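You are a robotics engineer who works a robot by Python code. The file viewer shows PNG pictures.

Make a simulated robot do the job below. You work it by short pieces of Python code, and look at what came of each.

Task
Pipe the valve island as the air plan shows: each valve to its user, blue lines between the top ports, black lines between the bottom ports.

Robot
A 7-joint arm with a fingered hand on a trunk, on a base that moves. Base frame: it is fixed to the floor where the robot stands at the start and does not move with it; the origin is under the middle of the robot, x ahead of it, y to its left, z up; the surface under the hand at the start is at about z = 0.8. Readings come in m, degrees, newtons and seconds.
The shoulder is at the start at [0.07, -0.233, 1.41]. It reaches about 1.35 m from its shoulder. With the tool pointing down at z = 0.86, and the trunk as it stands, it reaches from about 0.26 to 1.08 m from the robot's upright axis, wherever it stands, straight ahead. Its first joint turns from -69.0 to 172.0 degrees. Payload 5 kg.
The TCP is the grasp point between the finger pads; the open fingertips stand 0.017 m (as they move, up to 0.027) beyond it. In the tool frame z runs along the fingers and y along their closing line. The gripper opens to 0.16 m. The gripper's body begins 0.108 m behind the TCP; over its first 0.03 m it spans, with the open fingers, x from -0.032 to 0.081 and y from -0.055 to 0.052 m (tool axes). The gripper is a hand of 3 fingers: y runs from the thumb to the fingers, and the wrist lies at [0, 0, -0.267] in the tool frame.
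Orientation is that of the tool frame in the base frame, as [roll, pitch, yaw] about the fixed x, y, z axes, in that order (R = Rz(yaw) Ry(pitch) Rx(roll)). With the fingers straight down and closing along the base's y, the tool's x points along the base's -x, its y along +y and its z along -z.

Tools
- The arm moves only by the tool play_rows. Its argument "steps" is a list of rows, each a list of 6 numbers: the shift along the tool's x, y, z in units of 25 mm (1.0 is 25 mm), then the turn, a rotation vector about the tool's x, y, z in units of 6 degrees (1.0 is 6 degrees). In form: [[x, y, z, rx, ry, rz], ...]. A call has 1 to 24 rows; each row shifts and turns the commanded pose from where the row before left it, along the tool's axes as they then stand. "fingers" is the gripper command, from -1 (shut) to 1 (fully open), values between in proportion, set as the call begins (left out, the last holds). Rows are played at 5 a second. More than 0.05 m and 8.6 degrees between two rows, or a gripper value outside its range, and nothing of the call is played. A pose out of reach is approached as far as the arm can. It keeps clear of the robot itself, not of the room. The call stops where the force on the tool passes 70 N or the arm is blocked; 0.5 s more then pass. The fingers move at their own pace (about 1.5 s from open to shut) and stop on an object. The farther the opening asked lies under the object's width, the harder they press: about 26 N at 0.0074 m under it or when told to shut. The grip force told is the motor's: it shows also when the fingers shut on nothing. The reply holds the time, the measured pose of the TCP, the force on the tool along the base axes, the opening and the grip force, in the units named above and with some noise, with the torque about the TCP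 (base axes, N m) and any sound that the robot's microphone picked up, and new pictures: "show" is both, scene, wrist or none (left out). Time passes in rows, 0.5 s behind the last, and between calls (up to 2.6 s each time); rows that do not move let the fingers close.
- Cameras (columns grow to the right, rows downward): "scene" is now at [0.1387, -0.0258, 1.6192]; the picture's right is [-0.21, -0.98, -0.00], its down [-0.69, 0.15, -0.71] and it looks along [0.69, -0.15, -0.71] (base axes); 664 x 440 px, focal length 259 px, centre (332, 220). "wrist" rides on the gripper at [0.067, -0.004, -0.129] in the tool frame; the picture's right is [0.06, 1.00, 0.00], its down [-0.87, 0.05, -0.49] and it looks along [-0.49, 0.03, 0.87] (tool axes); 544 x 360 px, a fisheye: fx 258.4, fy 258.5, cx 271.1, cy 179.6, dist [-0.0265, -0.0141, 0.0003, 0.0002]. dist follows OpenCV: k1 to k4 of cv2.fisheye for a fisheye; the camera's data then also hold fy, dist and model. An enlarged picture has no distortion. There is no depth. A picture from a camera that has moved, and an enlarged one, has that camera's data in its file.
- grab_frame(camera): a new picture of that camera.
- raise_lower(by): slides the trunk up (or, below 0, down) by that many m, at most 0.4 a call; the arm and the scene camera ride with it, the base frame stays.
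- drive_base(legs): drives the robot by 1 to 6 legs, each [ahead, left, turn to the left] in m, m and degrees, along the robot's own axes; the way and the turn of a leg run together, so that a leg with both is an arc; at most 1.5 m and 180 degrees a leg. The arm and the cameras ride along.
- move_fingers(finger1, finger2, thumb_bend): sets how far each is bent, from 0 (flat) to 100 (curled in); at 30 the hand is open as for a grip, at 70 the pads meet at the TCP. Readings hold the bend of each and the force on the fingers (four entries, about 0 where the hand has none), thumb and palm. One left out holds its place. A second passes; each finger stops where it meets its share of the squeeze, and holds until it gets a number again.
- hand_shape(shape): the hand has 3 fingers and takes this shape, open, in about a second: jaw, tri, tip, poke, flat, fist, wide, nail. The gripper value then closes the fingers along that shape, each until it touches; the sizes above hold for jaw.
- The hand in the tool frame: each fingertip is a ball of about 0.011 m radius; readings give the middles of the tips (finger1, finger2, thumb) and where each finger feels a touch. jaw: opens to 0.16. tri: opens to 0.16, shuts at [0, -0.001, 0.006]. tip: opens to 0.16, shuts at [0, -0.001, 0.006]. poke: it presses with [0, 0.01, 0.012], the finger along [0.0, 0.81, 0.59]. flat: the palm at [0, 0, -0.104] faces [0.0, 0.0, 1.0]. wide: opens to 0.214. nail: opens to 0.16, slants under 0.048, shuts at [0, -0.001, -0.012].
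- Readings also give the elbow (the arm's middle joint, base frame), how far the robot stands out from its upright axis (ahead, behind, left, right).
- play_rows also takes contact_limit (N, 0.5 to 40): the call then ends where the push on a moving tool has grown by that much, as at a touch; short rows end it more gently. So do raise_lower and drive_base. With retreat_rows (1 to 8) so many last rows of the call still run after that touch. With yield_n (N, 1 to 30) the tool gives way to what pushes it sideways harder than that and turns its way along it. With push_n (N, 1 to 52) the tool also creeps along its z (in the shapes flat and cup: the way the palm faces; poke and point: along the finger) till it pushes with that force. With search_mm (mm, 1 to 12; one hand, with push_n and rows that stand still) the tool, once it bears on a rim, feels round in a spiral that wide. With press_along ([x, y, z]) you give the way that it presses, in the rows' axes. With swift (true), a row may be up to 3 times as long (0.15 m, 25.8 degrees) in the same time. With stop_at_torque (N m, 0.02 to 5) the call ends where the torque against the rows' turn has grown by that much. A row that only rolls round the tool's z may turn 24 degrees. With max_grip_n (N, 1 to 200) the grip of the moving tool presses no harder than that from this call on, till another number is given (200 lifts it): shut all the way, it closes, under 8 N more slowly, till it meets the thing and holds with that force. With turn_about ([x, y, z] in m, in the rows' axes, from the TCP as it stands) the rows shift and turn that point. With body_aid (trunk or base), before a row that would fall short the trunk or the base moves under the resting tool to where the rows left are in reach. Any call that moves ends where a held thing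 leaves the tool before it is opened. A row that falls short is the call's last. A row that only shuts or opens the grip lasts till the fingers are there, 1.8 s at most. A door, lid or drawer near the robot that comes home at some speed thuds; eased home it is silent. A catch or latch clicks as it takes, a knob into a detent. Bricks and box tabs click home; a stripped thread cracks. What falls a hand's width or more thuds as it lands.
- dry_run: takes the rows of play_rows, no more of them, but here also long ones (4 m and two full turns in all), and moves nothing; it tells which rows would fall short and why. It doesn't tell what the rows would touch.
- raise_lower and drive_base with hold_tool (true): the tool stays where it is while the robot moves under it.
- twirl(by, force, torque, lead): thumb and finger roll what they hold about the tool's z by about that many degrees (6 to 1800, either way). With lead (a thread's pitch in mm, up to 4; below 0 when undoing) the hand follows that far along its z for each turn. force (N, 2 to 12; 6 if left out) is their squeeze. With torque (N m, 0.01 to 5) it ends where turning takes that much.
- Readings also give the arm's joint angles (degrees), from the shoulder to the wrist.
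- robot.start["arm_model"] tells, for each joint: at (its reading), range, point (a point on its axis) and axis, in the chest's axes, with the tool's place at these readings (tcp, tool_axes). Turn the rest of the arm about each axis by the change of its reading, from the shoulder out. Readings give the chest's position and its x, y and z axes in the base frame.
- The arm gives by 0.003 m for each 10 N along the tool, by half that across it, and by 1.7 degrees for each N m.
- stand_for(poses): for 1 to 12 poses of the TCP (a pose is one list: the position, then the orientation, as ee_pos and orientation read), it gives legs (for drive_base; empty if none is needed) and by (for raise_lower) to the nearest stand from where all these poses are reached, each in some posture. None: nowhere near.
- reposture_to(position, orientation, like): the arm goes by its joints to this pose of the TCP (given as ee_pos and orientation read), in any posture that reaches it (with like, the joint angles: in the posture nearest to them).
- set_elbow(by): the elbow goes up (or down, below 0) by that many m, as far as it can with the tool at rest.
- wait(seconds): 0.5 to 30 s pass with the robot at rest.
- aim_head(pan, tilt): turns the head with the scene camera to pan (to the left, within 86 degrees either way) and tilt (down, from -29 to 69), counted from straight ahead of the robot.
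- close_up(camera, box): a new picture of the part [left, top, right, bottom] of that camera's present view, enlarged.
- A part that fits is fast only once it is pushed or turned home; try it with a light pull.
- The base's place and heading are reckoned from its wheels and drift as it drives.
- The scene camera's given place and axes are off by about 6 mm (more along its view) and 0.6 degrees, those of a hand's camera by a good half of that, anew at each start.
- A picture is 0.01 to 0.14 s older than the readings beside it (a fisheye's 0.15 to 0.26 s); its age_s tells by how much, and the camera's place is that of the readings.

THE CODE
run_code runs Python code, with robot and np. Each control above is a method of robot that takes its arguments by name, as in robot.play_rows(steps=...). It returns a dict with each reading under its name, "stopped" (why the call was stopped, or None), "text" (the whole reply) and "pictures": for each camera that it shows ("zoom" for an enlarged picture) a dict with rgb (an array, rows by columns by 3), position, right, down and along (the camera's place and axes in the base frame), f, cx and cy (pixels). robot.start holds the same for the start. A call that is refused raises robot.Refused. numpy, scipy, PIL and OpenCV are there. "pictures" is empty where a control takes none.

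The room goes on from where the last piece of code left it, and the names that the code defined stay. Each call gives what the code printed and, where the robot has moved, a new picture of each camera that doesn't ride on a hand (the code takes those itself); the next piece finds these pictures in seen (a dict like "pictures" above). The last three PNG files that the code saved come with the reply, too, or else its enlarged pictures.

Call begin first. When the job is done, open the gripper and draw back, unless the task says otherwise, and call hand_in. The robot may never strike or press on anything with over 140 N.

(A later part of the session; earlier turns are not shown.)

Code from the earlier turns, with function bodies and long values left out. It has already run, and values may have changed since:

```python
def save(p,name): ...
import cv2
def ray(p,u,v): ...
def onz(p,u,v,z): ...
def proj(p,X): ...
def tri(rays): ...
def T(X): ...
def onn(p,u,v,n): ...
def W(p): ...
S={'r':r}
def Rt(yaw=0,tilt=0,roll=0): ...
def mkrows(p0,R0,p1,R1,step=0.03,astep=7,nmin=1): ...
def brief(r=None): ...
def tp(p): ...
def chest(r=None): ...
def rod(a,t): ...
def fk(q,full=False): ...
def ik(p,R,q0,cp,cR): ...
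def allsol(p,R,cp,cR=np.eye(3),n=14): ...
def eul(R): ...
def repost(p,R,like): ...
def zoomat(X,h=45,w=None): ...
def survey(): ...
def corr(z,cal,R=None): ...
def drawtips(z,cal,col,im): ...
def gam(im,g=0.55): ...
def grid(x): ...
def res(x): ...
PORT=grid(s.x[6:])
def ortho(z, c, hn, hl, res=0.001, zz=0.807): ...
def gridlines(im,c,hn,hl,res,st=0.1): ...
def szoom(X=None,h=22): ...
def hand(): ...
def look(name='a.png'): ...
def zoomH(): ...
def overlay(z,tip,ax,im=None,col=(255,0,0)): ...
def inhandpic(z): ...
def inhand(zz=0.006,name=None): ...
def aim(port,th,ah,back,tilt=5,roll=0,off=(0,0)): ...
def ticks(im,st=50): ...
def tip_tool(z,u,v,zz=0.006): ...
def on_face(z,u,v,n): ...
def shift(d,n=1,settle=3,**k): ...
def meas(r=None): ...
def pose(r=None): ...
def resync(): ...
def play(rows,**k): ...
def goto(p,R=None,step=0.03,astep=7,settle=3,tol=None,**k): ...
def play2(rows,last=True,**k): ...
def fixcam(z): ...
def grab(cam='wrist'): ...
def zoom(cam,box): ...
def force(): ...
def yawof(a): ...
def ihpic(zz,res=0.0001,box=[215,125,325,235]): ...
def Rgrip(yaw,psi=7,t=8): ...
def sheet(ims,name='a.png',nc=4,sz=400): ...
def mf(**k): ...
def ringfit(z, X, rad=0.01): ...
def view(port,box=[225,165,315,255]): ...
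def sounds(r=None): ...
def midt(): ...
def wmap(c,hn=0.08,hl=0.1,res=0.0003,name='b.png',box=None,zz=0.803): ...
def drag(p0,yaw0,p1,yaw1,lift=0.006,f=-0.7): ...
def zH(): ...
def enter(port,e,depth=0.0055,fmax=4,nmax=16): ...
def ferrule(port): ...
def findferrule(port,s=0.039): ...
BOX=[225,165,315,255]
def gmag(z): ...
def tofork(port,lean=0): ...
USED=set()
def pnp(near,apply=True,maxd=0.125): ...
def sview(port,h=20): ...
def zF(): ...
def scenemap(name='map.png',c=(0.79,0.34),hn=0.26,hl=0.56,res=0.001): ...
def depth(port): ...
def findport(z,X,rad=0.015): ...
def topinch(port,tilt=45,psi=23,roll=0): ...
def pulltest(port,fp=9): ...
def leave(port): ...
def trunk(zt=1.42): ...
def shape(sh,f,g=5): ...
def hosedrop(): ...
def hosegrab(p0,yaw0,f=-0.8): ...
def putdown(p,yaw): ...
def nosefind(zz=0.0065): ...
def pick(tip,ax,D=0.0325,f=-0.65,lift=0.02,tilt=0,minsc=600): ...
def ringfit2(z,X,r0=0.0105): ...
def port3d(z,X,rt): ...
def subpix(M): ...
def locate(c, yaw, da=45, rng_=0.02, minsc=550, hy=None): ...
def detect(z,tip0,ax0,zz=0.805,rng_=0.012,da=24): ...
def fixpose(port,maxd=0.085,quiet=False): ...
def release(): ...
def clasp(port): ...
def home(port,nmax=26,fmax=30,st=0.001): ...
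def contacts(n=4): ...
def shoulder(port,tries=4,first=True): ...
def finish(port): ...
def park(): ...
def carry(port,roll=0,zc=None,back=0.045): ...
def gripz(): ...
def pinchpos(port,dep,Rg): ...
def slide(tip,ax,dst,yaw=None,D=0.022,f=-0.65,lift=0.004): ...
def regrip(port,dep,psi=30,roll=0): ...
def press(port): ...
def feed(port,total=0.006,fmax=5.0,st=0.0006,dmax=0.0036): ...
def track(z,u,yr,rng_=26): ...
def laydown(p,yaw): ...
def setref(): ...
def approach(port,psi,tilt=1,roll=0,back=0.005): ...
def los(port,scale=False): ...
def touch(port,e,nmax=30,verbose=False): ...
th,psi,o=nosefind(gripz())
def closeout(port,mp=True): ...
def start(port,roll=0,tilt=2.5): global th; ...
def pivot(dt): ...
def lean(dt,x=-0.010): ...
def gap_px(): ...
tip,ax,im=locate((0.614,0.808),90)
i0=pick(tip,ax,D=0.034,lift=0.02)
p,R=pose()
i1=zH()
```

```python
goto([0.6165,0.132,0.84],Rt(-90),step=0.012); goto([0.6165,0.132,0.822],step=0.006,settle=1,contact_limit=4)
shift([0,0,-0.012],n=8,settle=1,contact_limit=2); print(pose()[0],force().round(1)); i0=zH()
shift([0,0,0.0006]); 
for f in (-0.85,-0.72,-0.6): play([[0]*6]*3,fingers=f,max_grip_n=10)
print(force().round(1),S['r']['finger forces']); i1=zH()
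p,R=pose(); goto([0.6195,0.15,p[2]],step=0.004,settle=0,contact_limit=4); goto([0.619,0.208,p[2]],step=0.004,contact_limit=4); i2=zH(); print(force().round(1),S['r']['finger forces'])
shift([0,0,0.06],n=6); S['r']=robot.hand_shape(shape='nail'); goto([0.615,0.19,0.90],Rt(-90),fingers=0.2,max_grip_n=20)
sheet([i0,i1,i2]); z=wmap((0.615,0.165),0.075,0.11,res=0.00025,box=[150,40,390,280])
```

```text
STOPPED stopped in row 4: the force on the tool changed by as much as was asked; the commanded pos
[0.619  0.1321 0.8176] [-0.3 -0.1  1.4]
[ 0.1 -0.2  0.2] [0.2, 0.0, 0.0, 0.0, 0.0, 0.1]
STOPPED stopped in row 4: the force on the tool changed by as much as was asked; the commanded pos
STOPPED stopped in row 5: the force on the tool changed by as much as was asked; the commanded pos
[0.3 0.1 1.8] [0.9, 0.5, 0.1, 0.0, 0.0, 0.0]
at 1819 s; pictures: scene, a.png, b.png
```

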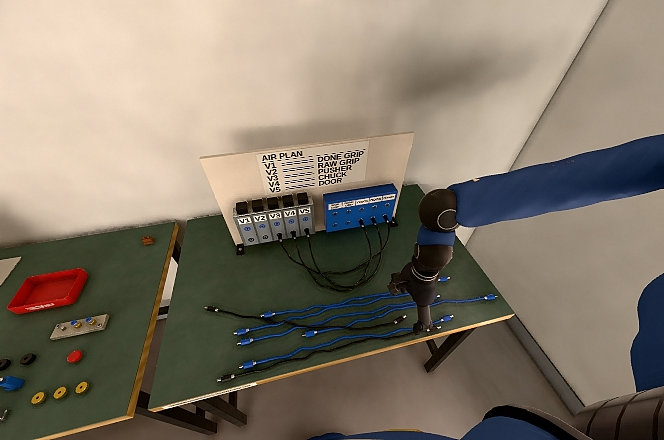

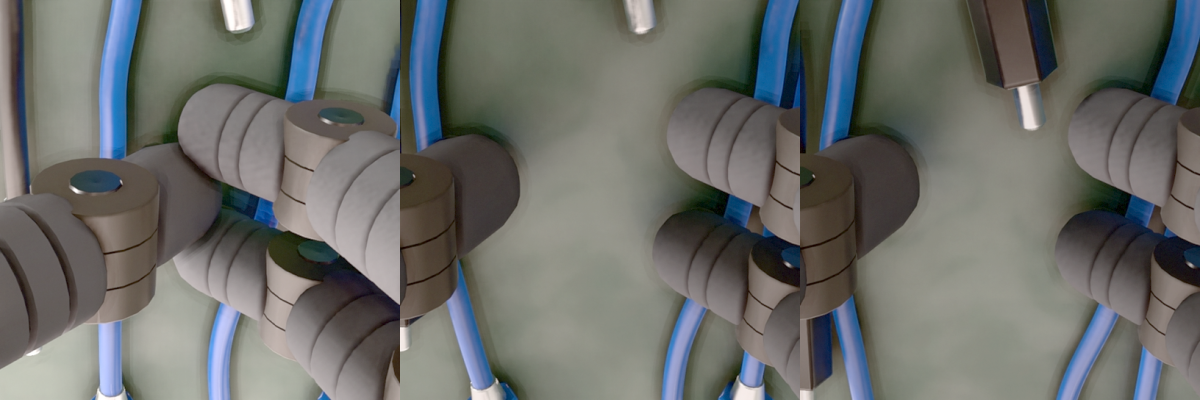

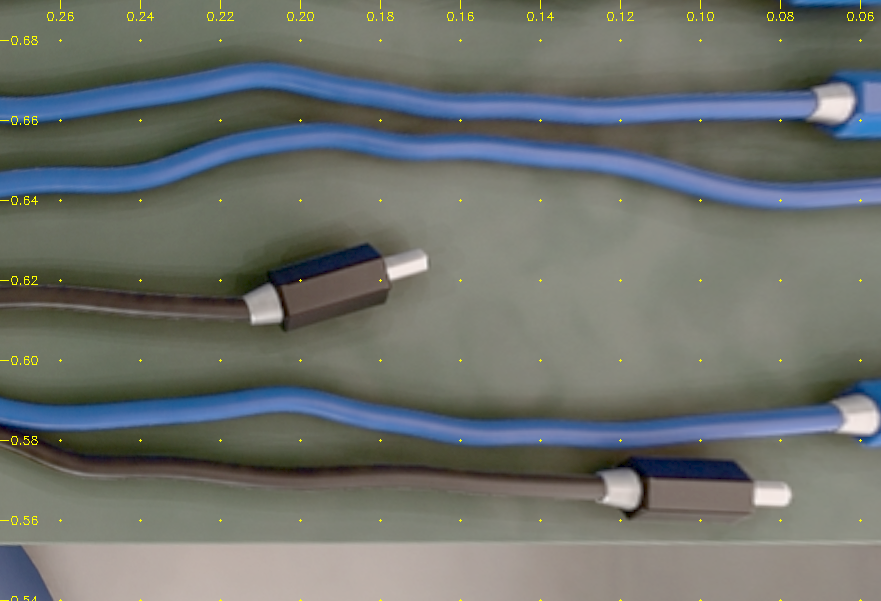

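```python
shape('jaw',-0.72,10)
goto([0.619,0.15,0.84],Rt(-90),step=0.012); goto([0.619,0.15,0.823],step=0.006,settle=1,contact_limit=4)
shift([0,0,-0.012],n=8,settle=1,contact_limit=2); shift([0,0,0.0015]); p,R=pose()
play([[0]*6]*3,fingers=-0.6,max_grip_n=10); goto([0.6215,0.175,p[2]],step=0.003,settle=1,contact_limit=7); goto([0.621,0.205,p[2]],step=0.003,contact_limit=7); i2=zH(); print(pose()[0],force().round(1),S['r']['finger forces'])
shift([0,0,0.06],n=6); S['r']=robot.hand_shape(shape='nail'); goto([0.615,0.19,0.90],Rt(-90),fingers=0.2,max_grip_n=20)
sheet([i2]); z=wmap((0.615,0.165),0.075,0.11,res=0.00025,box=[150,40,390,280])
```

```text
STOPPED stopped in row 4: the force on the tool changed by as much as was asked; the commanded pos
[0.6213 0.2052 0.821 ] [-0.  -0.1  0.7] [0.0, 0.1, 0.1, 0.0, 0.1, 0.1]
at 1840 s; pictures: scene, a.png, b.png
```

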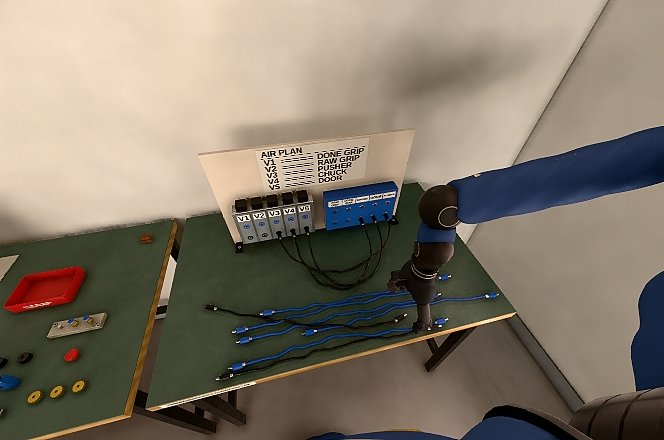

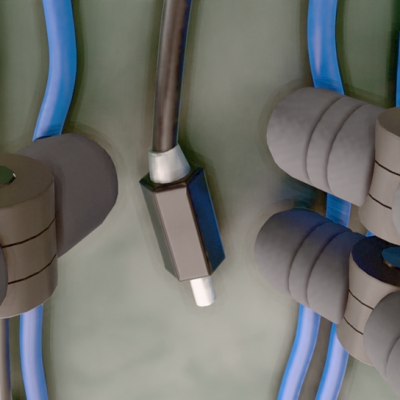

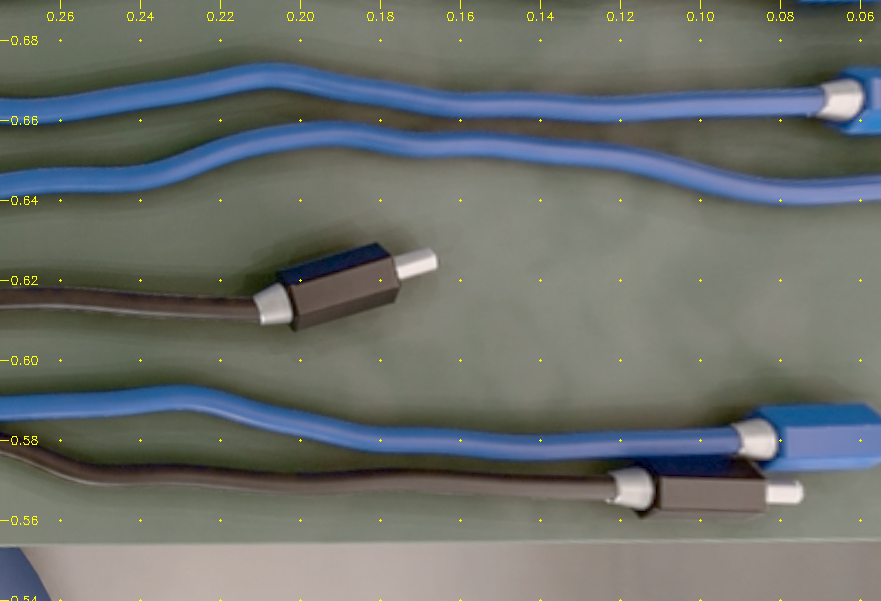

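```python
port='U2b'
tip,ax,im=locate((0.619,0.188),-75,da=10,rng_=0.006); i0=pick(tip,ax,D=0.037,f=-0.7); sheet([im,i0,zH()])
```

```text
located [0.6257 0.1668 0.805 ] -73.0 1064
STOPPED stopped in row 5: the force on the tool changed by as much as was asked; the commanded pos
down [0.6152 0.2026 0.8011] score 979
tips [[0.0155, 0.0073, -0.0118], [-0.0153, 0.011, -0.0108], [-0.0001, -0.017, -0.0125]] ff [0.0, 2.1, 0.0, 0.0, 4.7, 0.0] gap 0.0028 5.4 {'touch': [None, [-0.0158, 0.0042, -0.0066], [-0.0002, -0.0076, -0.007]]}
at 1851 s; pictures: scene, a.png
```

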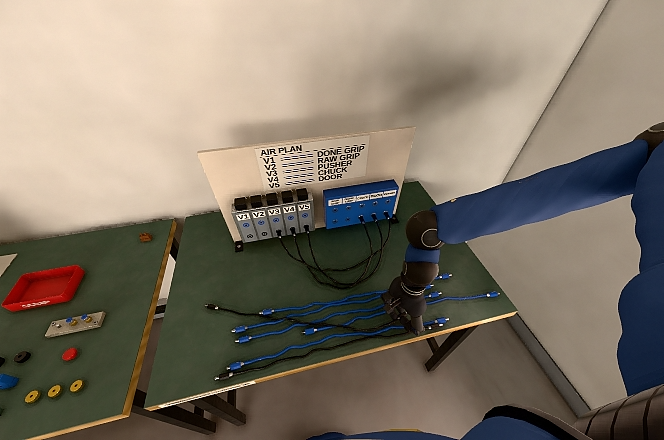

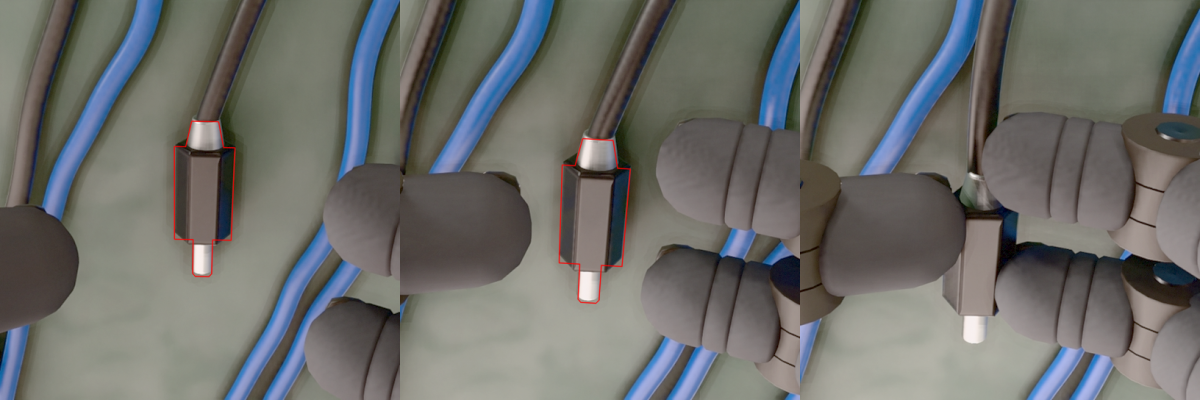

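```python
_los=los
def los(port,scale=False):
    z=zoom('wrist',BOX); x0,y0,u,v=S['ref']; x,y,w,a,b=track(z,x0,S['last'][1],rng_=14)
    S['last']=(x0,y); du,dv=0,y-y0
    c,r_,n_=ringfit2(z,S['c']); S['c']=c
    p,R=pose(); t=p+R@th; c3=z['position']+(c-z['position'])*0.0105/r_; S['en']=(c3[0]-t[0],n_)
    if scale and n_>50: c=c3; S['c']=c
    q=on_face(z,u+du,v+dv,c[0]); S['g']=proj(z,c)[0][1]-y
    im=gam(z['rgb']).copy()
    for (a_,b_),col in ((proj(z,c)[0],(255,0,0)),((u+du,v+dv),(0,255,0)),((x,y),(255,255,0))): cv2.drawMarker(im,(int(round(a_)),int(round(b_))),col,cv2.MARKER_CROSS,9,1)
    return np.array([c[0]-t[0],c[1]-q[1],c[2]-q[2]]),(0.0,round(float(dv),1),round(x-x0)),im[100:480,70:450]
def feed2(port,nmax=24,gt=17,fmax=6.2,st=0.0006,upmax=0.0042):
    ims=[]; f0=S['f0']; f=force()-f0; e,sl0,im=los(port); ims=[im]; g0=S['g']; log=['g0 %.0f'%g0]; up=0; d=0
    for i in range(nmax):
        lat=np.clip(f[1:]*0.0003,-0.0005,0.0005)*(np.abs(f[1:])>0.6)
        if f[0]>-fmax:
            if S['g']>44 and f[0]<-2.5 and up<0.0018 and f[2]>-0.8: mv=[0,lat[0],0.0006]; up+=0.0006
            else: mv=[st,lat[0],lat[1]*(1 if up==0 or lat[1]>0 or f[2]<-1.6 else 0)]; d+=st
        elif f[2]>-1.4 and up<upmax and S['g']>21: mv=[0,lat[0],0.0006]; up+=0.0006
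        else: break
        shift(mv,settle=4); f=force()-f0; e,sl,im=los(port); ims.append(im)
        log.append('%s%.0f:%.1f/%.1fN(%d)'%('^' if mv[0]==0 else '',S['g'],-f[0],f[2],sl[1]))
        if S['g']<gt or sl[1]-sl0[1]<-32 or S['r']['finger forces'][5]>0.7: break
        if S['g']>g0-6 and S['g']>42 and f[0]<-4: break
    dep=(52-S['g'])/7.2*0.001
    print('feed',' '.join(log),f.round(1),S['r']['finger forces'],'dep',round(dep*1000,1)); return dep,ims
def start(port,roll=0,tilt=2.5):
    global th
    th,psi,o=nosefind(gripz()); 
    if S['noselen']>10 or S['noselen']<6.5 or abs(psi)>12: sheet([o[:400],zH()]); raise RuntimeError('bad grip')
    e,im=approach(port,psi-1,tilt=tilt,roll=roll); e,ims=touch(port,e)
    sl=los(port)[1]
    if abs(sl[1])>13 or np.hypot(e[1],e[2])>0.0015: sheet([o[:400],im]+ims[-2:]); raise RuntimeError('off at touch')
    if sl[1]<-5: shift([-0.0003,0,0.0008],settle=4)
    dep,i2=feed2(port)
    return dep,[o[:400],ims[-1],i2[-1],zH()]
carry(port,roll=-9,zc=0.96); dep,ims=start(port,roll=-9); sheet(ims+[sview(port)],nc=3)
```

```text
tips [[0.0155, 0.0073, -0.0118], [-0.0153, 0.011, -0.0108], [-0.0001, -0.017, -0.0125]] ff [0.1, 2.2, 0.0, 0.0, 5.1, 0.0] gap 0.0023 5.1 {'touch': [None, [-0.0147, 0.0034, -0.0058], [-0.0003, -0.0086, -0.0057]]}
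nose [ 0.0333 -0.0037  0.004 ] yaw -2.0 score 376
nose length seen 8.5
ref 0.8 -53.0 53 78 90
aligned [ 4.5 -1.5  0.6] (0.0, -1.3, 0) [ 0.1  0.4 -0.5] (np.float64(0.004513082579120975), 102)
0.8,0.1,-0.5 | 0.4,-0.2,0.0 | 0.0,-0.2,-0.0 | -0.4,-0.5,0.1 | -0.8,0.1,-0.6
touch [-0.8  0.1 -0.6] (0.0, -0.5, 2) [-0.8  0.7  1.2] 1.8 0.0 87
feed g0 49 49:0.7/1.2N(0) 44:1.9/1.2N(0) 42:1.5/0.7N(-1) 35:2.1/0.5N(-4) 35:1.6/-0.2N(-4) 33:3.3/0.7N(-4) 21:3.2/0.2N(-4) 21:2.8/0.2N(-4) 16:4.7/0.1N(-6) [-4.7 -0.3  0.2] [0.0, 2.9, 0.1, 0.1, 6.1, 0.1] dep 5.0
at 1891 s; pictures: scene, a.png
```

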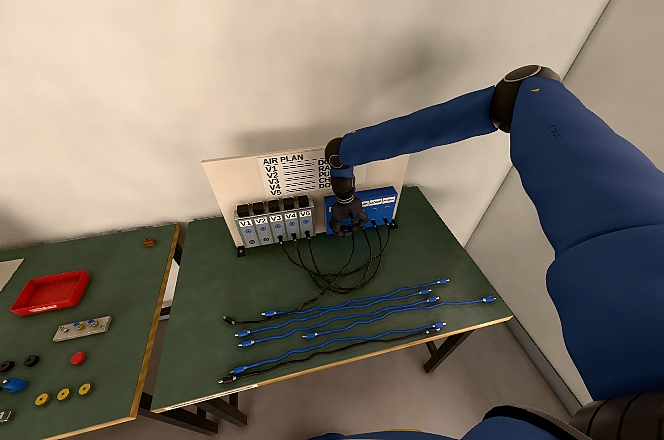

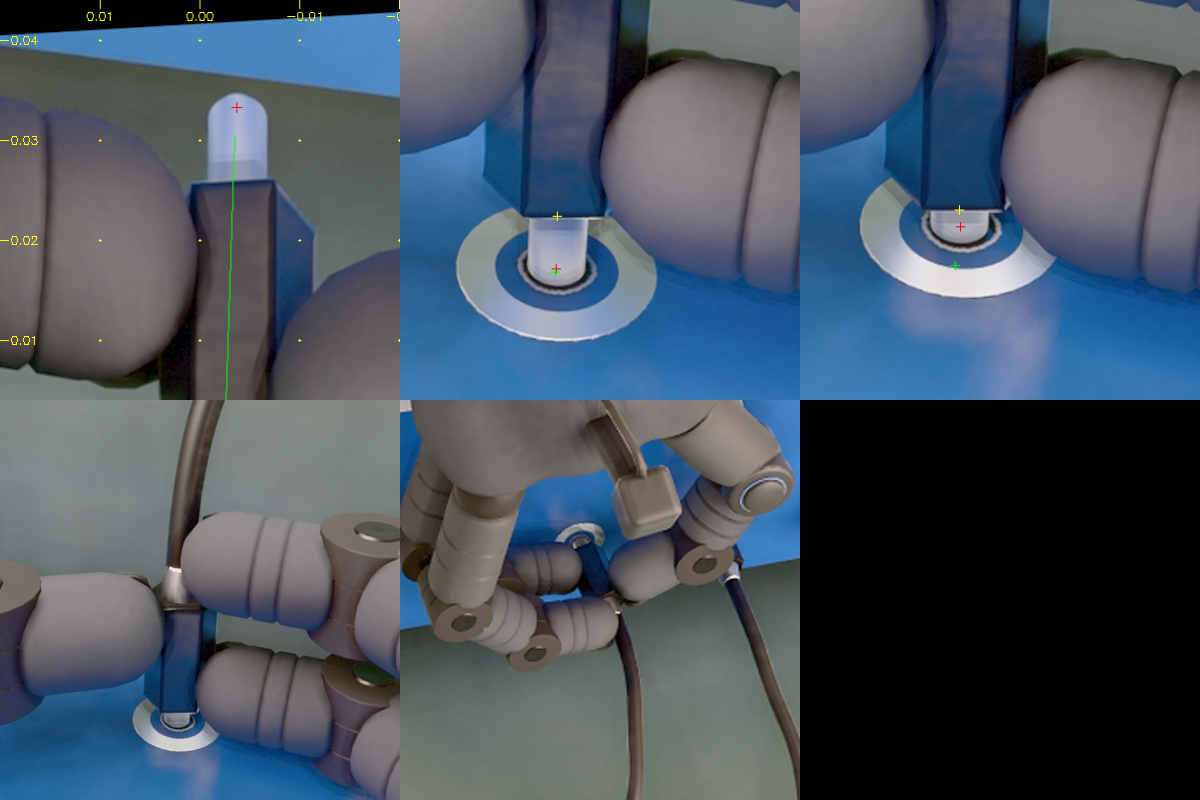

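```python
def stage2(port,dep,roll=0,mp=True):
    D,ims=regrip(port,dep,roll=roll)
    if D is None: sheet(ims,nc=3); return False
    sheet(ims[:4],'b.png'); return closeout(port,mp)
stage2(port,dep)
```

```text
fix [-0.   1.4 -1.6] [('U1t', 104), ('U2b', 83), ('U2t', 106), ('U3b', 84)] [0.6 0.3 0.4 0.6]
fix [-1.4 -0.8  1.2] [('U1t', 113), ('U2b', 81), ('U2t', 114), ('U3b', 82)] [0.7 0.4 0.3 0.7]
STOPPED stopped in row 8: the force on the tool changed by as much as was asked; the commanded pos
fix [-0.5 -0.1 -0.6] [('U1b', 71), ('U1t', 99), ('U2b', 83), ('U2t', 97)] [0.6 0.5 0.5 0.5]
[-0.8  1.1  1.1]
contacts f2 [ 2.5 -8.3 -3.4] thumb [ 4.2  8.1 -3.6] ff [0.0, 1.9, 0.0, 0.0, 2.0, 0.0] dy 0.0278 [-2.2  0.7 -0.1]
  mid [-39.3  -6.1   2.4]
contacts f2 [ 2.5 -8.6 -3.4] thumb [ 4.2  8.1 -3.3] ff [0.0, 1.9, 0.0, 0.1, 2.0, 0.1] dy 0.0278 [-1.6  0.9 -0.1]
contacts f2 [ 2.7 -8.  -3.8] thumb [ 4.5  7.8 -3.6] ff [0.0, 1.8, 0.1, 0.0, 1.9, 0.0] dy 0.0278 [-1.9  0.9  0. ]
-37:3 -37:5 -36:5 -36:8 -36:9 -35:10 -35:10 -33:11 -32:11 -31:10 -30:11 -30:11 -29:12 -28:12 -28:12 -27:13 -26:15 -26:17 -26:20 -26:21 -26:23 -24:25 -23:28 -24:28 -24:29 -24:32 [] mid [-23.8  -2.2   4.8] [-32.1  -0.4  -0.6] [16.4, 8.0, 0.0, 0.0, 4.4, 0.0]
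['U3b', 'U4b', 'U5b', 'V3b', 'V4b', 'V5b']
at 1940 s; pictures: scene, b.png, a.png
```

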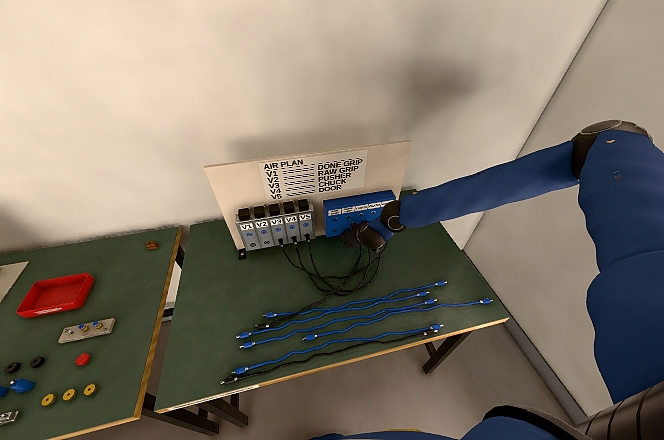

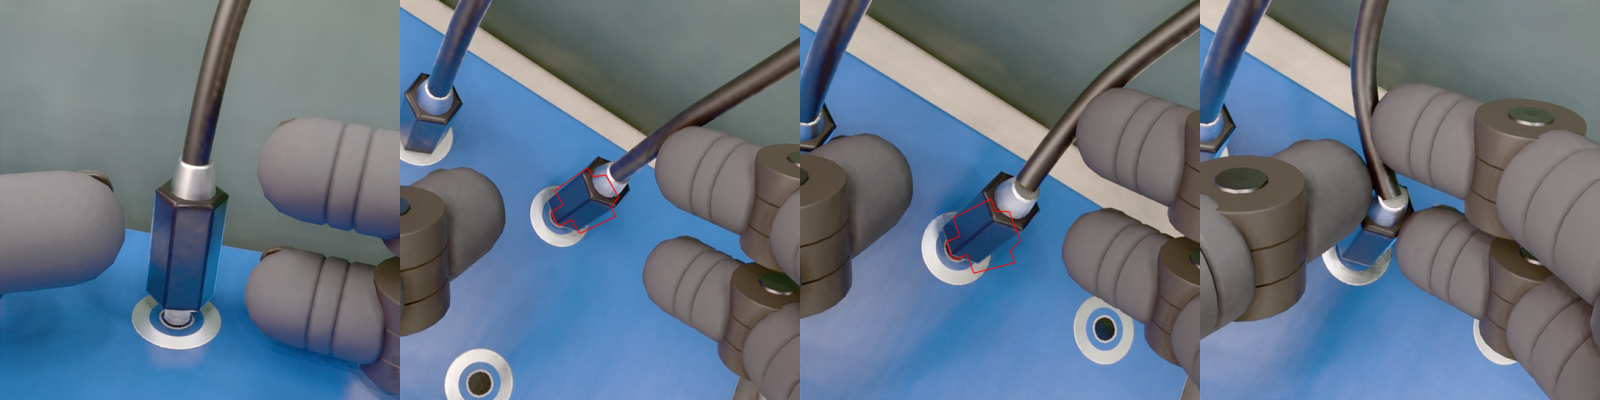

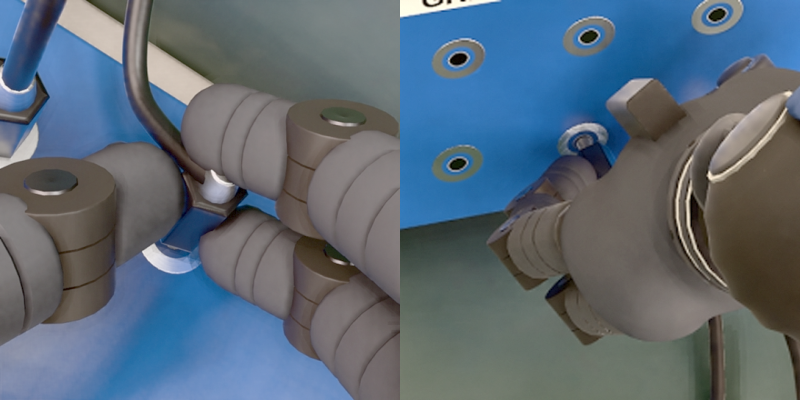

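```python
for i in range(12):
    f=force()
    if f[0]>-2: break
    shift([-0.0015 if f[0]<-8 else -0.0008,0,0],settle=2); print(force().round(1),S['r']['finger forces'])
hand(); z=zoom('wrist',[215,120,325,230]); p,R=meas(); print((p+R@midt()-PORT[port])*1000); sheet([gam(z['rgb']),sview(port,12)],sz=600)
```

```text
[-28.6  -2.   -0.7] [14.4, 6.3, 0.0, 0.1, 5.2, 0.0]
[-26.9  -2.2  -2. ] [14.5, 5.9, 0.0, 0.1, 4.3, 0.0]
[-22.8  -0.8  -1.1] [11.7, 5.7, 0.0, 0.1, 3.9, 0.1]
[-19.4   0.5  -0.9] [10.3, 5.5, 0.1, 0.0, 3.7, 0.0]
[-16.8   1.   -1.7] [8.8, 5.5, 0.0, 0.0, 2.8, 0.0]
pose differs [0.007  0.0007 0.0004] [-0.3679  0.1745 -0.2358]
[-13.9   2.   -0.2] [7.2, 5.5, 0.1, 0.0, 3.1, 0.1]
[-11.4   2.3  -1. ] [6.7, 5.7, 0.0, 0.0, 4.5, 0.0]
[-6.6  3.4 -0.4] [4.7, 5.7, 0.0, 0.1, 4.6, 0.1]
[-5.3  3.7 -0.5] [5.2, 9.0, 0.1, 0.0, 9.9, 0.0]
[-4.8  4.  -0.6] [6.0, 11.2, 0.1, 0.1, 14.4, 0.0]
[-2.4  5.  -0.7] [5.4, 11.2, 0.1, 0.1, 13.6, 0.1]
[-0.1  4.1 -1.1] [5.2, 10.7, 0.0, 0.0, 14.0, 0.1]
tips [[0.0151, 0.0057, 0.0066], [-0.0154, 0.0111, 0.0072], [0.0001, -0.013, 0.0028]] ff [5.2, 10.7, 0.0, 0.0, 14.0, 0.1] gap 0.0019 25.9 {'touch': [[0.008, 0.0035, 0.0089], [-0.0105, 0.0065, 0.009], [0.0004, -0.0043, 0.0069]]}
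[-25.8914  -3.122    8.2235]
at 1950 s; pictures: scene, a.png
```

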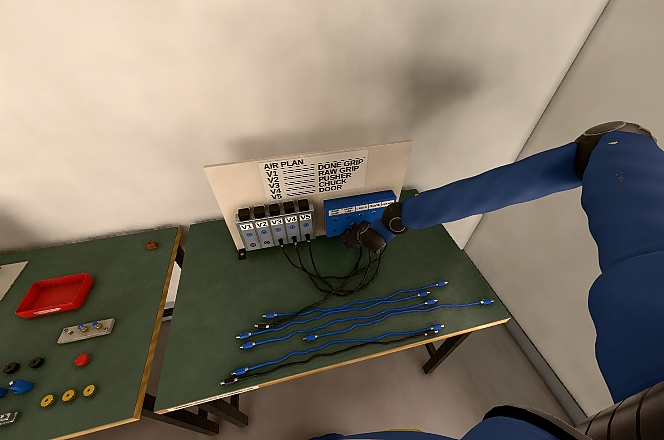

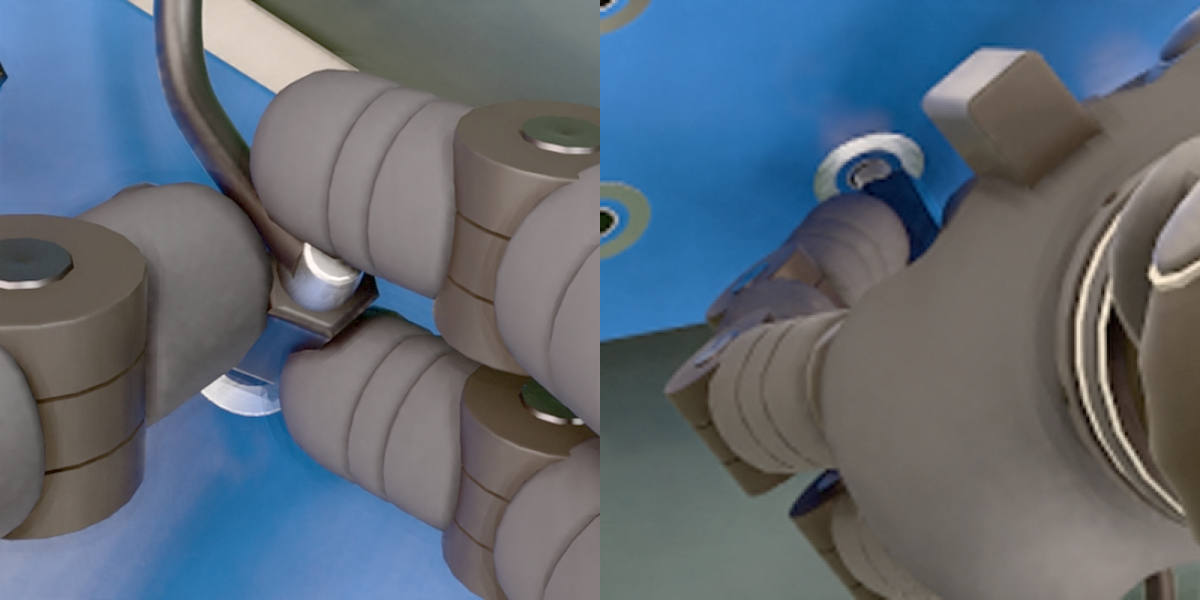

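```python
resync()
for i in range(8):
    f=force(); lat=np.clip(f[1:]*0.0003,-0.0008,0.0008)*(np.abs(f[1:])>0.6)
    if not lat.any(): break
    shift([0.0003 if f[0]>-1 else 0,lat[0],lat[1]],settle=3); print(force().round(1),S['r']['finger forces'])
fixpose(port); z=zoom('wrist',[215,120,325,230]); p,R=pose(); print((p+R@midt()-PORT[port])*1000); sheet([overlay(z,PORT[port]+np.array([0.005,0,0]),np.array([1.,0,0])),sview(port,12)],sz=600)
```

```text
[-0.5  3.7 -1. ] [5.4, 10.7, 0.0, 0.0, 13.9, 0.1]
[-2.9  1.9 -0.3] [5.8, 10.6, 0.0, 0.0, 15.7, 0.1]
[-3.4  1.7 -0.4] [5.8, 10.6, 0.0, 0.1, 15.7, 0.1]
[-4.3 -0.4 -0.9] [6.6, 9.8, 0.0, 0.0, 17.0, 0.0]
[-4.2 -0.1 -0.2] [5.8, 10.4, 0.0, 0.0, 17.4, 0.1]
fix [-1.6 -0.9 -0. ] [('U1t', 99), ('U2t', 93), ('U3b', 83)] [0.5 0.2 0.5]
[-27.0665  -1.6005   7.9266]
at 1954 s; pictures: scene, a.png
```

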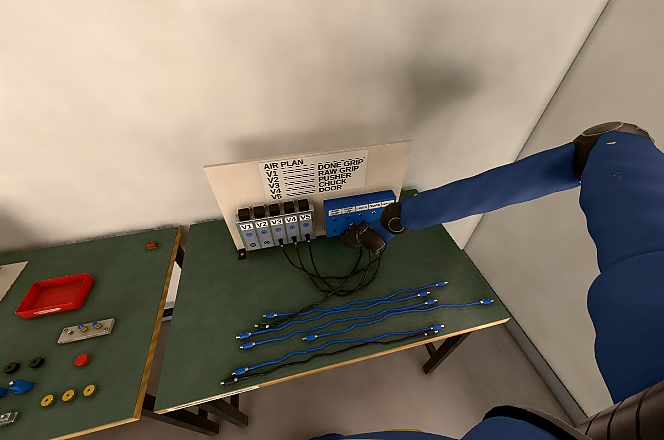

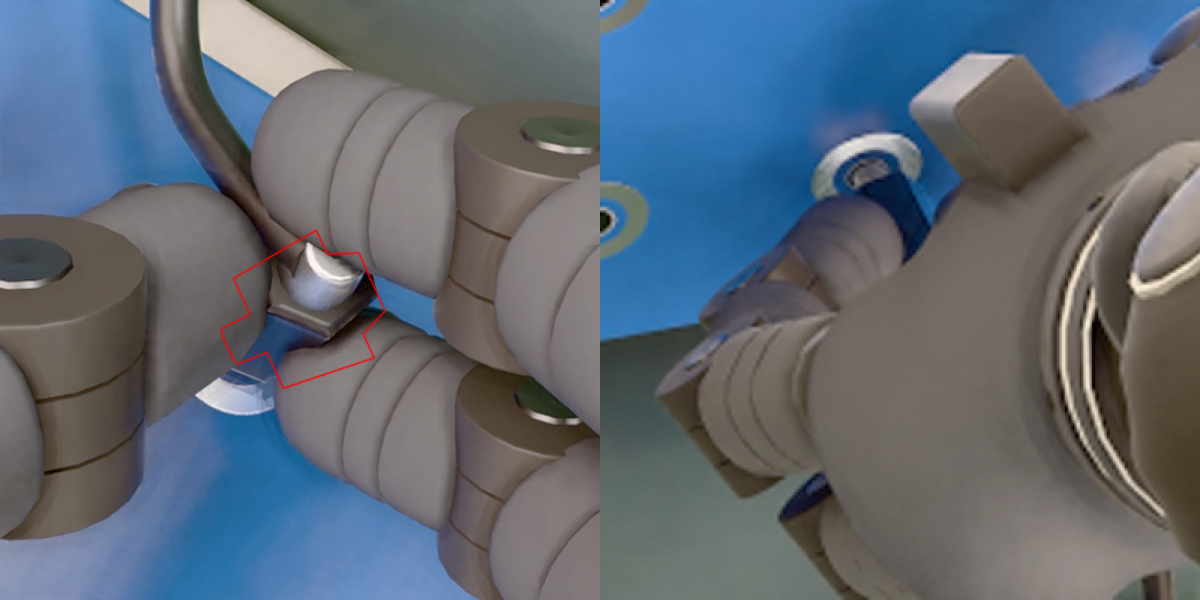

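```python
shift([0,0,0.0012]); print(force().round(1))
log=[]
for i in range(14):
    f=force(); lat=np.clip(f[1:]*0.0003,-0.0006,0.0006)*(np.abs(f[1:])>1.2)
    shift([0.001,lat[0],lat[1]],settle=2); snd=sounds(); f=force(); p,R=meas(); m=(p+R@midt()-PORT[port])*1000; log.append('%.1f:%.0f'%(m[0],-f[0]))
    if snd or f[0]<-21: break
print(' '.join(log),snd,m.round(1),f.round(1),S['r']['finger forces'])
z=zoom('wrist',[215,120,325,230]); sheet([gam(z['rgb']),sview(port,12)],sz=600)
```

```text
[-4.  -0.1 -0.7]
pose differs [-0.0058 -0.0001 -0.0019] [-0.2391  0.2144 -0.0177]
-25.2:6 -25.1:7 -24.9:8 -25.3:11 -25.1:12 -24.8:15 -24.8:15 -24.3:18 -24.1:21 -24.2:20 -24.0:22 [] [-24.    0.3   7.6] [-22.    1.3   1. ] [13.7, 14.5, 0.0, 0.1, 18.0, 0.0]
at 1963 s; pictures: scene, a.png
```

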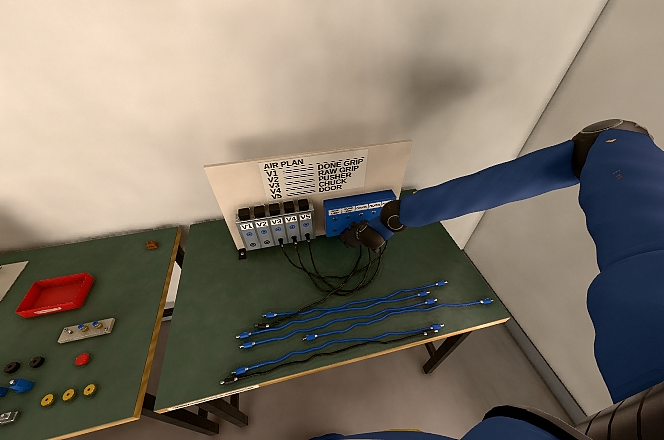

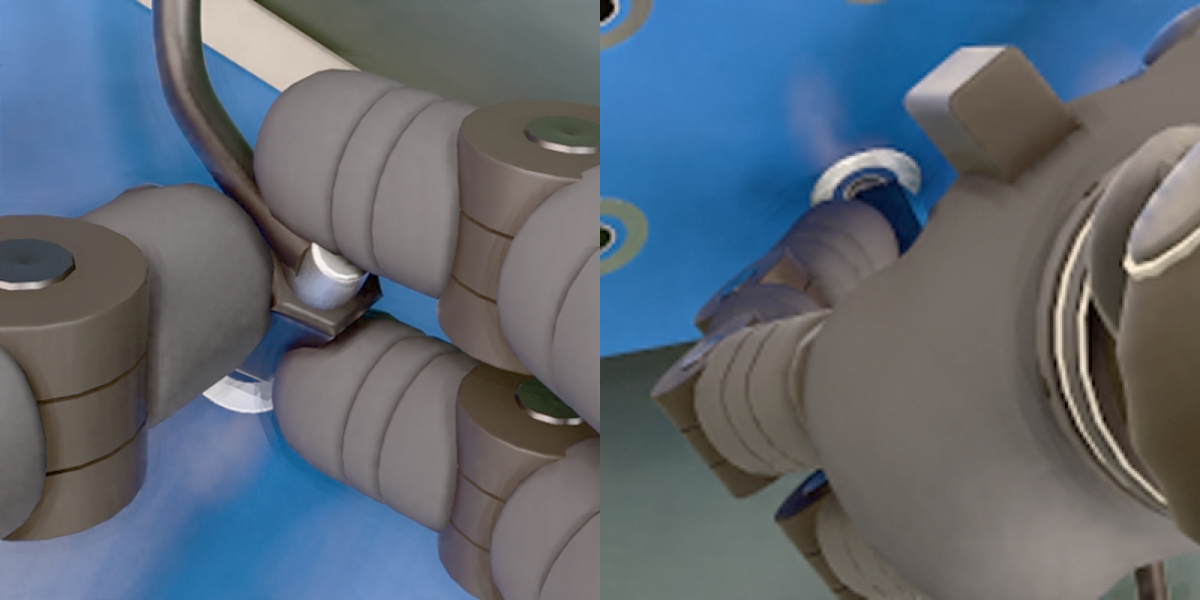

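```python
log=[]
for i in range(8):
    f=force(); lat=np.clip(f[1:]*0.0003,-0.0006,0.0006)*(np.abs(f[1:])>0.8)
    shift([0.001,lat[0],lat[1]],settle=2); snd=sounds(); f=force(); p,R=meas(); m=(p+R@midt()-PORT[port])*1000; log.append('%.1f:%.0f'%(m[0],-f[0]))
    if snd or f[0]<-29: break
print(' '.join(log),snd,m.round(1),f.round(1),S['r']['finger forces'])
z=zoom('wrist',[215,120,325,230]); sheet([gam(z['rgb']),sview(port,12)],sz=600)
```

```text
-23.8:24 -23.0:25 -22.8:25 -19.9:21 ['heard: snap'] [-19.9  -0.6   8.5] [-21.1   1.3  -0.2] [15.0, 13.4, 0.0, 0.0, 18.3, 0.0]
at 1966 s; pictures: scene, a.png
```

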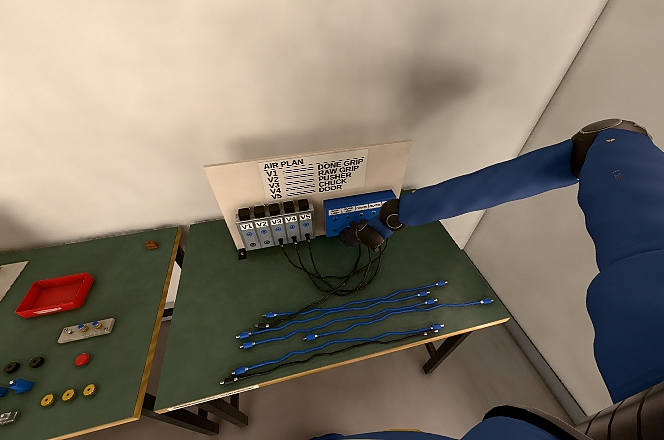

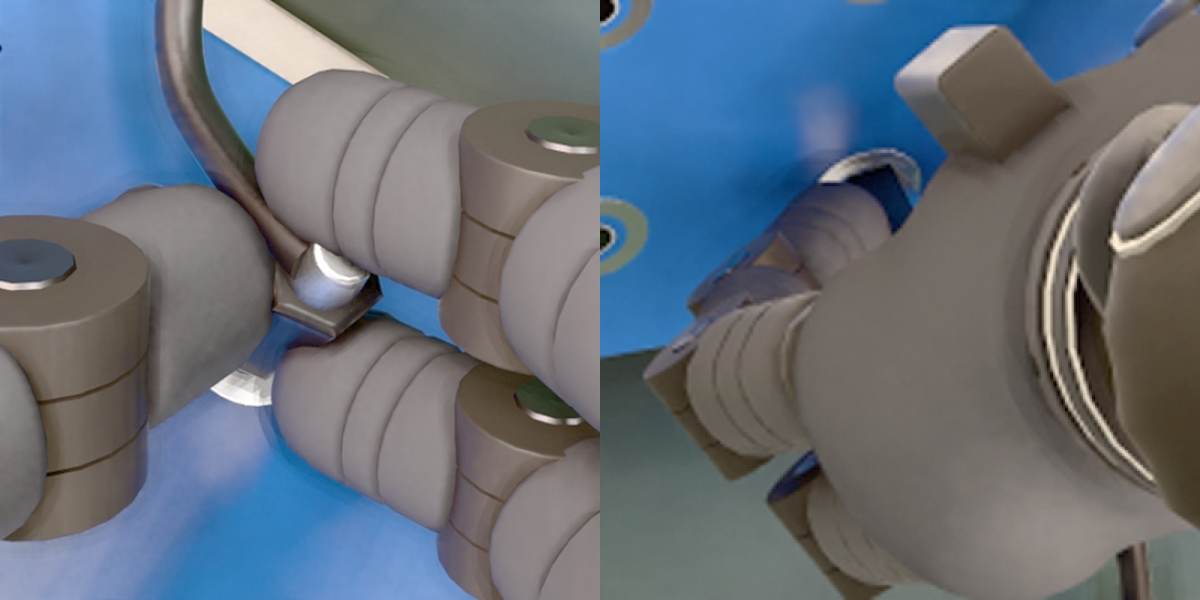

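```python
shift([0.0012,0,0],settle=2); f=force(); print(f.round(1)); shift([f[0]*0.00033,0,0],n=3,settle=2); resync()
held=pulltest(port,fp=7.5); play([[0]*6]*5,fingers=-0.55,max_grip_n=26); shift([-0.006,0,0.004],n=2,settle=0); shift([-0.008,0,0.03],n=5,contact_limit=5); resync(); fixpose(port,quiet=True)
z=zoomat(PORT[port]+np.array([-0.015,0,0])); im=overlay(z,PORT[port]+np.array([0.012,0,0]),np.array([1.,0,0])); shift([-0.02,0,0.05],n=4,settle=0,contact_limit=6)
if held: USED.add(port)
park(); sheet([im,sview(port)]); _=scenemap()
```

```text
[-22.4   1.3  -0.9]
pose differs [ 0.0055 -0.0021  0.002 ] [ 0.3    -0.1791  0.0891]
pull [-6.1, -2.2, 2.7, 3.6, 5.9, 6.0, 7.7] HOLDS
at 1991 s; pictures: scene, a.png, map.png
```

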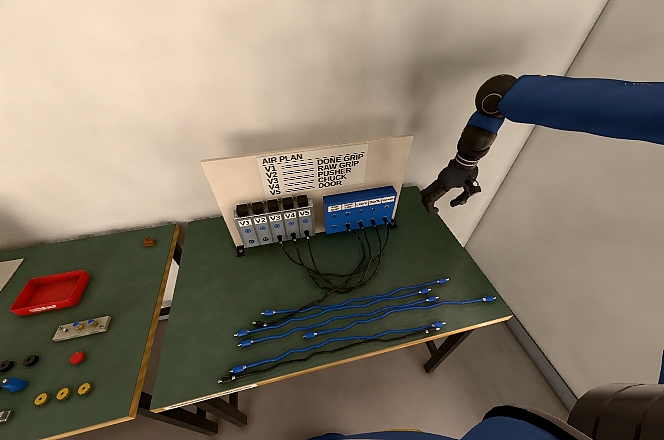

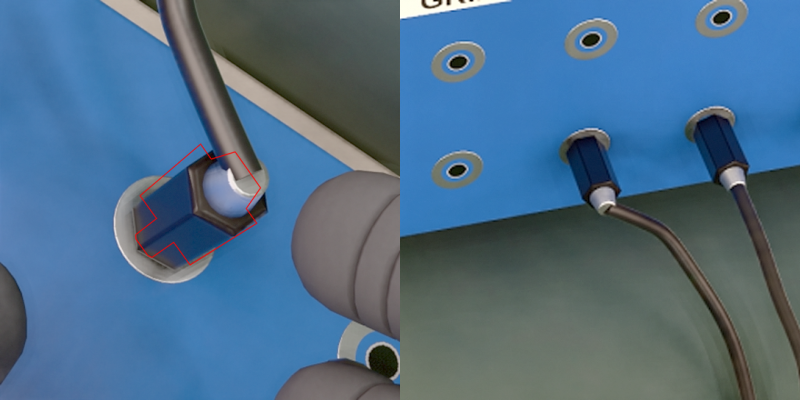

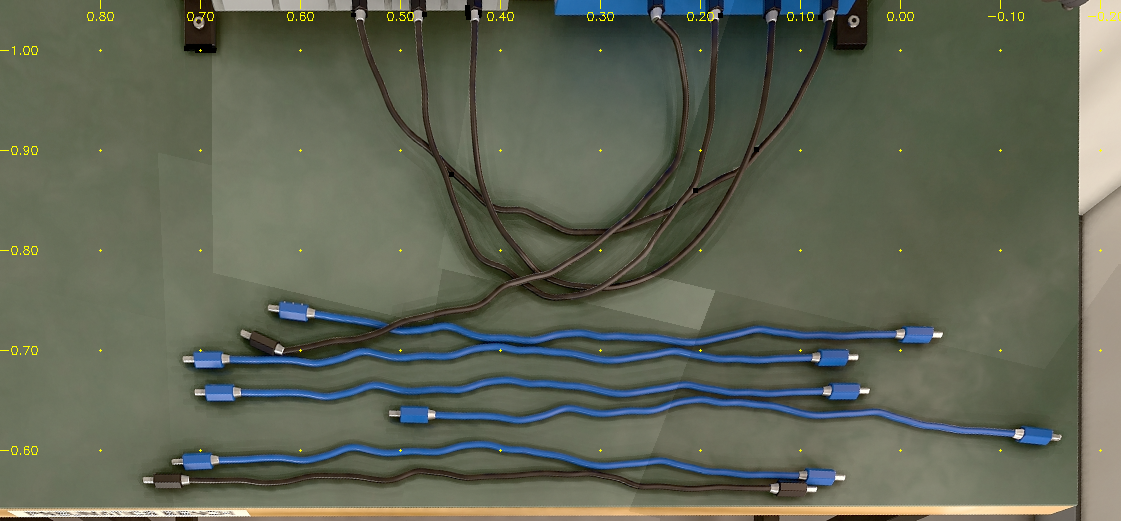

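```python
goto([0.76,0.45,1.0],Rt(45),settle=0); goto([0.71,0.60,0.92],Rt(90),fingers=0.3,max_grip_n=20)
z=wmap((0.69,0.64),0.14,0.14,res=0.0003,box=[120,30,420,330])
```

```text
at 1997 s; pictures: scene, b.png
```

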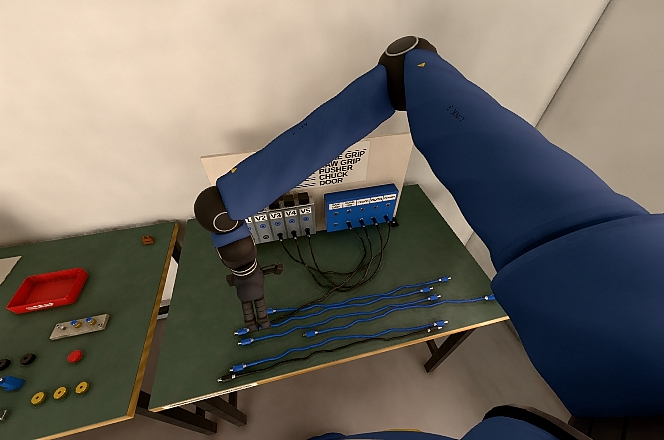

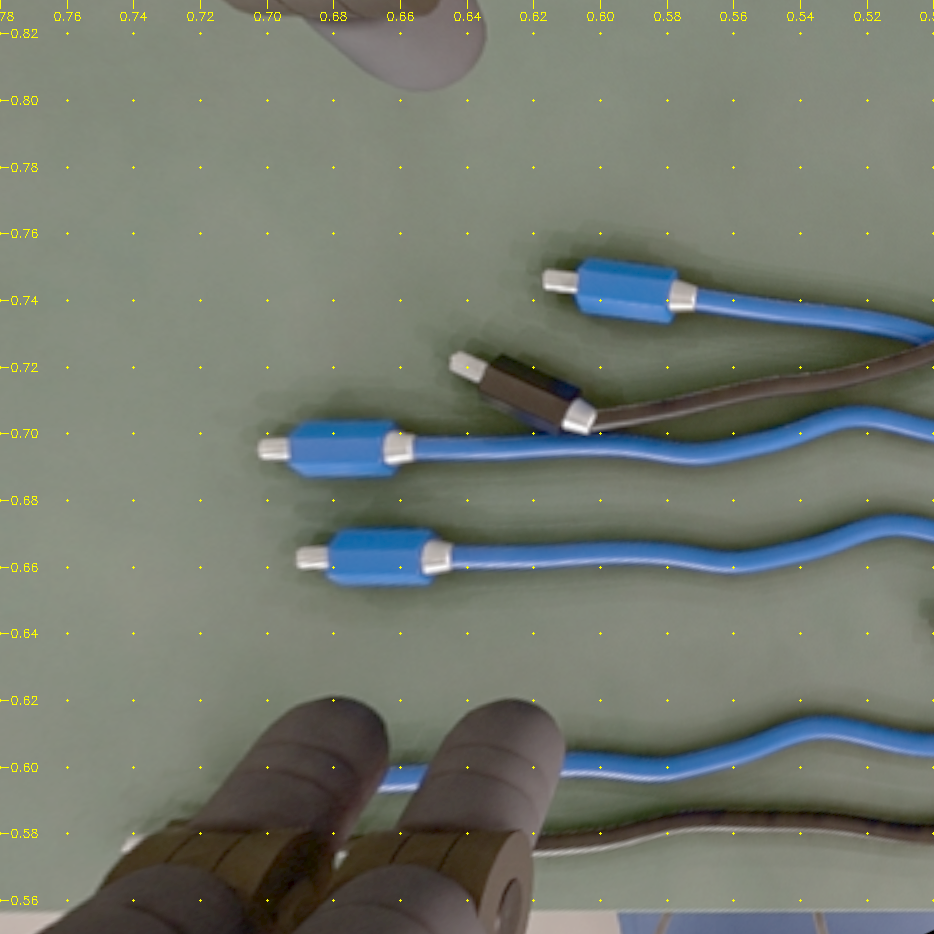

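```python
tip,ax,im=locate((0.743,0.594),85,da=10,rng_=0.006); c,y,i0=slide(tip,ax,(0.04,-0.005),yaw=68,D=0.033,f=-0.72)
def plough(a,b,yaw,f0=-0.98,f=-0.62,up=0.0014):
    p,R=pose()
    if p[2]<0.85: shift([0,0,0.855-p[2]],n=3,settle=0)
    shape('jaw',f0,10); goto([a[0],a[1],0.845],Rt(yaw),step=0.012,astep=5); goto([a[0],a[1],0.823],step=0.006,settle=1,contact_limit=4)
    shift([0,0,-0.012],n=8,settle=1,contact_limit=2); shift([0,0,up]); p,R=pose(); print('landed',p)
    for f_ in np.linspace(f0,f,4)[1:] if f!=f0 else []: play([[0]*6]*3,fingers=float(f_),max_grip_n=10)
    for q in (b if np.ndim(b)==2 else [b]): goto([q[0],q[1],p[2]],step=0.003,settle=1,contact_limit=7)
    i=zH(); print(pose()[0],force().round(1)); shift([0,0,0.06],n=6,settle=0); S['r']=robot.hand_shape(shape='nail'); return i
i1=plough((0.733,0.676),[(0.716,0.642),(0.703,0.612)],66,f=-0.6)
goto([0.71,0.60,0.92],Rt(90),fingers=0.3,max_grip_n=20); sheet([i0,i1]); z=wmap((0.71,0.63),0.10,0.12,res=0.0003,box=[120,30,420,330])
```

```text
located [0.7467 0.619  0.805 ] 82.0 1332
STOPPED stopped in row 2: the force on the tool changed by as much as was asked; the commanded pos
down [0.7407 0.5872 0.8075] score 1310
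STOPPED stopped in row 4: the held thing left the tool; the commanded pose is now the measured one
tips [[0.015, 0.0067, -0.0135], [-0.0153, 0.007, -0.0132], [-0.0005, -0.0121, -0.0153]] ff [0.0, 0.0, 0.1, 0.0, 0.1, 0.1] gap 0.0 4.9 {}
Traceback (most recent call last):
  File "code164", line 1, in <module>
    tip,ax,im=locate((0.743,0.594),85,da=10,rng_=0.006); c,y,i0=slide(tip,ax,(0.04,-0.005),yaw=68,D=0.033,f=-0.72)
                                                                ~~~~~^^^^^^^^^^^^^^^^^^^^^^^^^^^^^^^^^^^^^^^^^^^^^
  File "code120", line 2, in slide
    im=pick(tip,ax,D=D,f=f,lift=lift); p,R=pose(); y=yawof(-R[:,0]) if yaw is None else yaw
  File "code94", line 18, in pick
    if S['r']['finger_gap']<0.001: sheet([im,zH()]); raise RuntimeError('nothing held')
                                                     ^^^^^^^^^^^^^^^^^^^^^^^^^^^^^^^^^^
RuntimeError: nothing held
at 2007 s; pictures: scene, a.png
```

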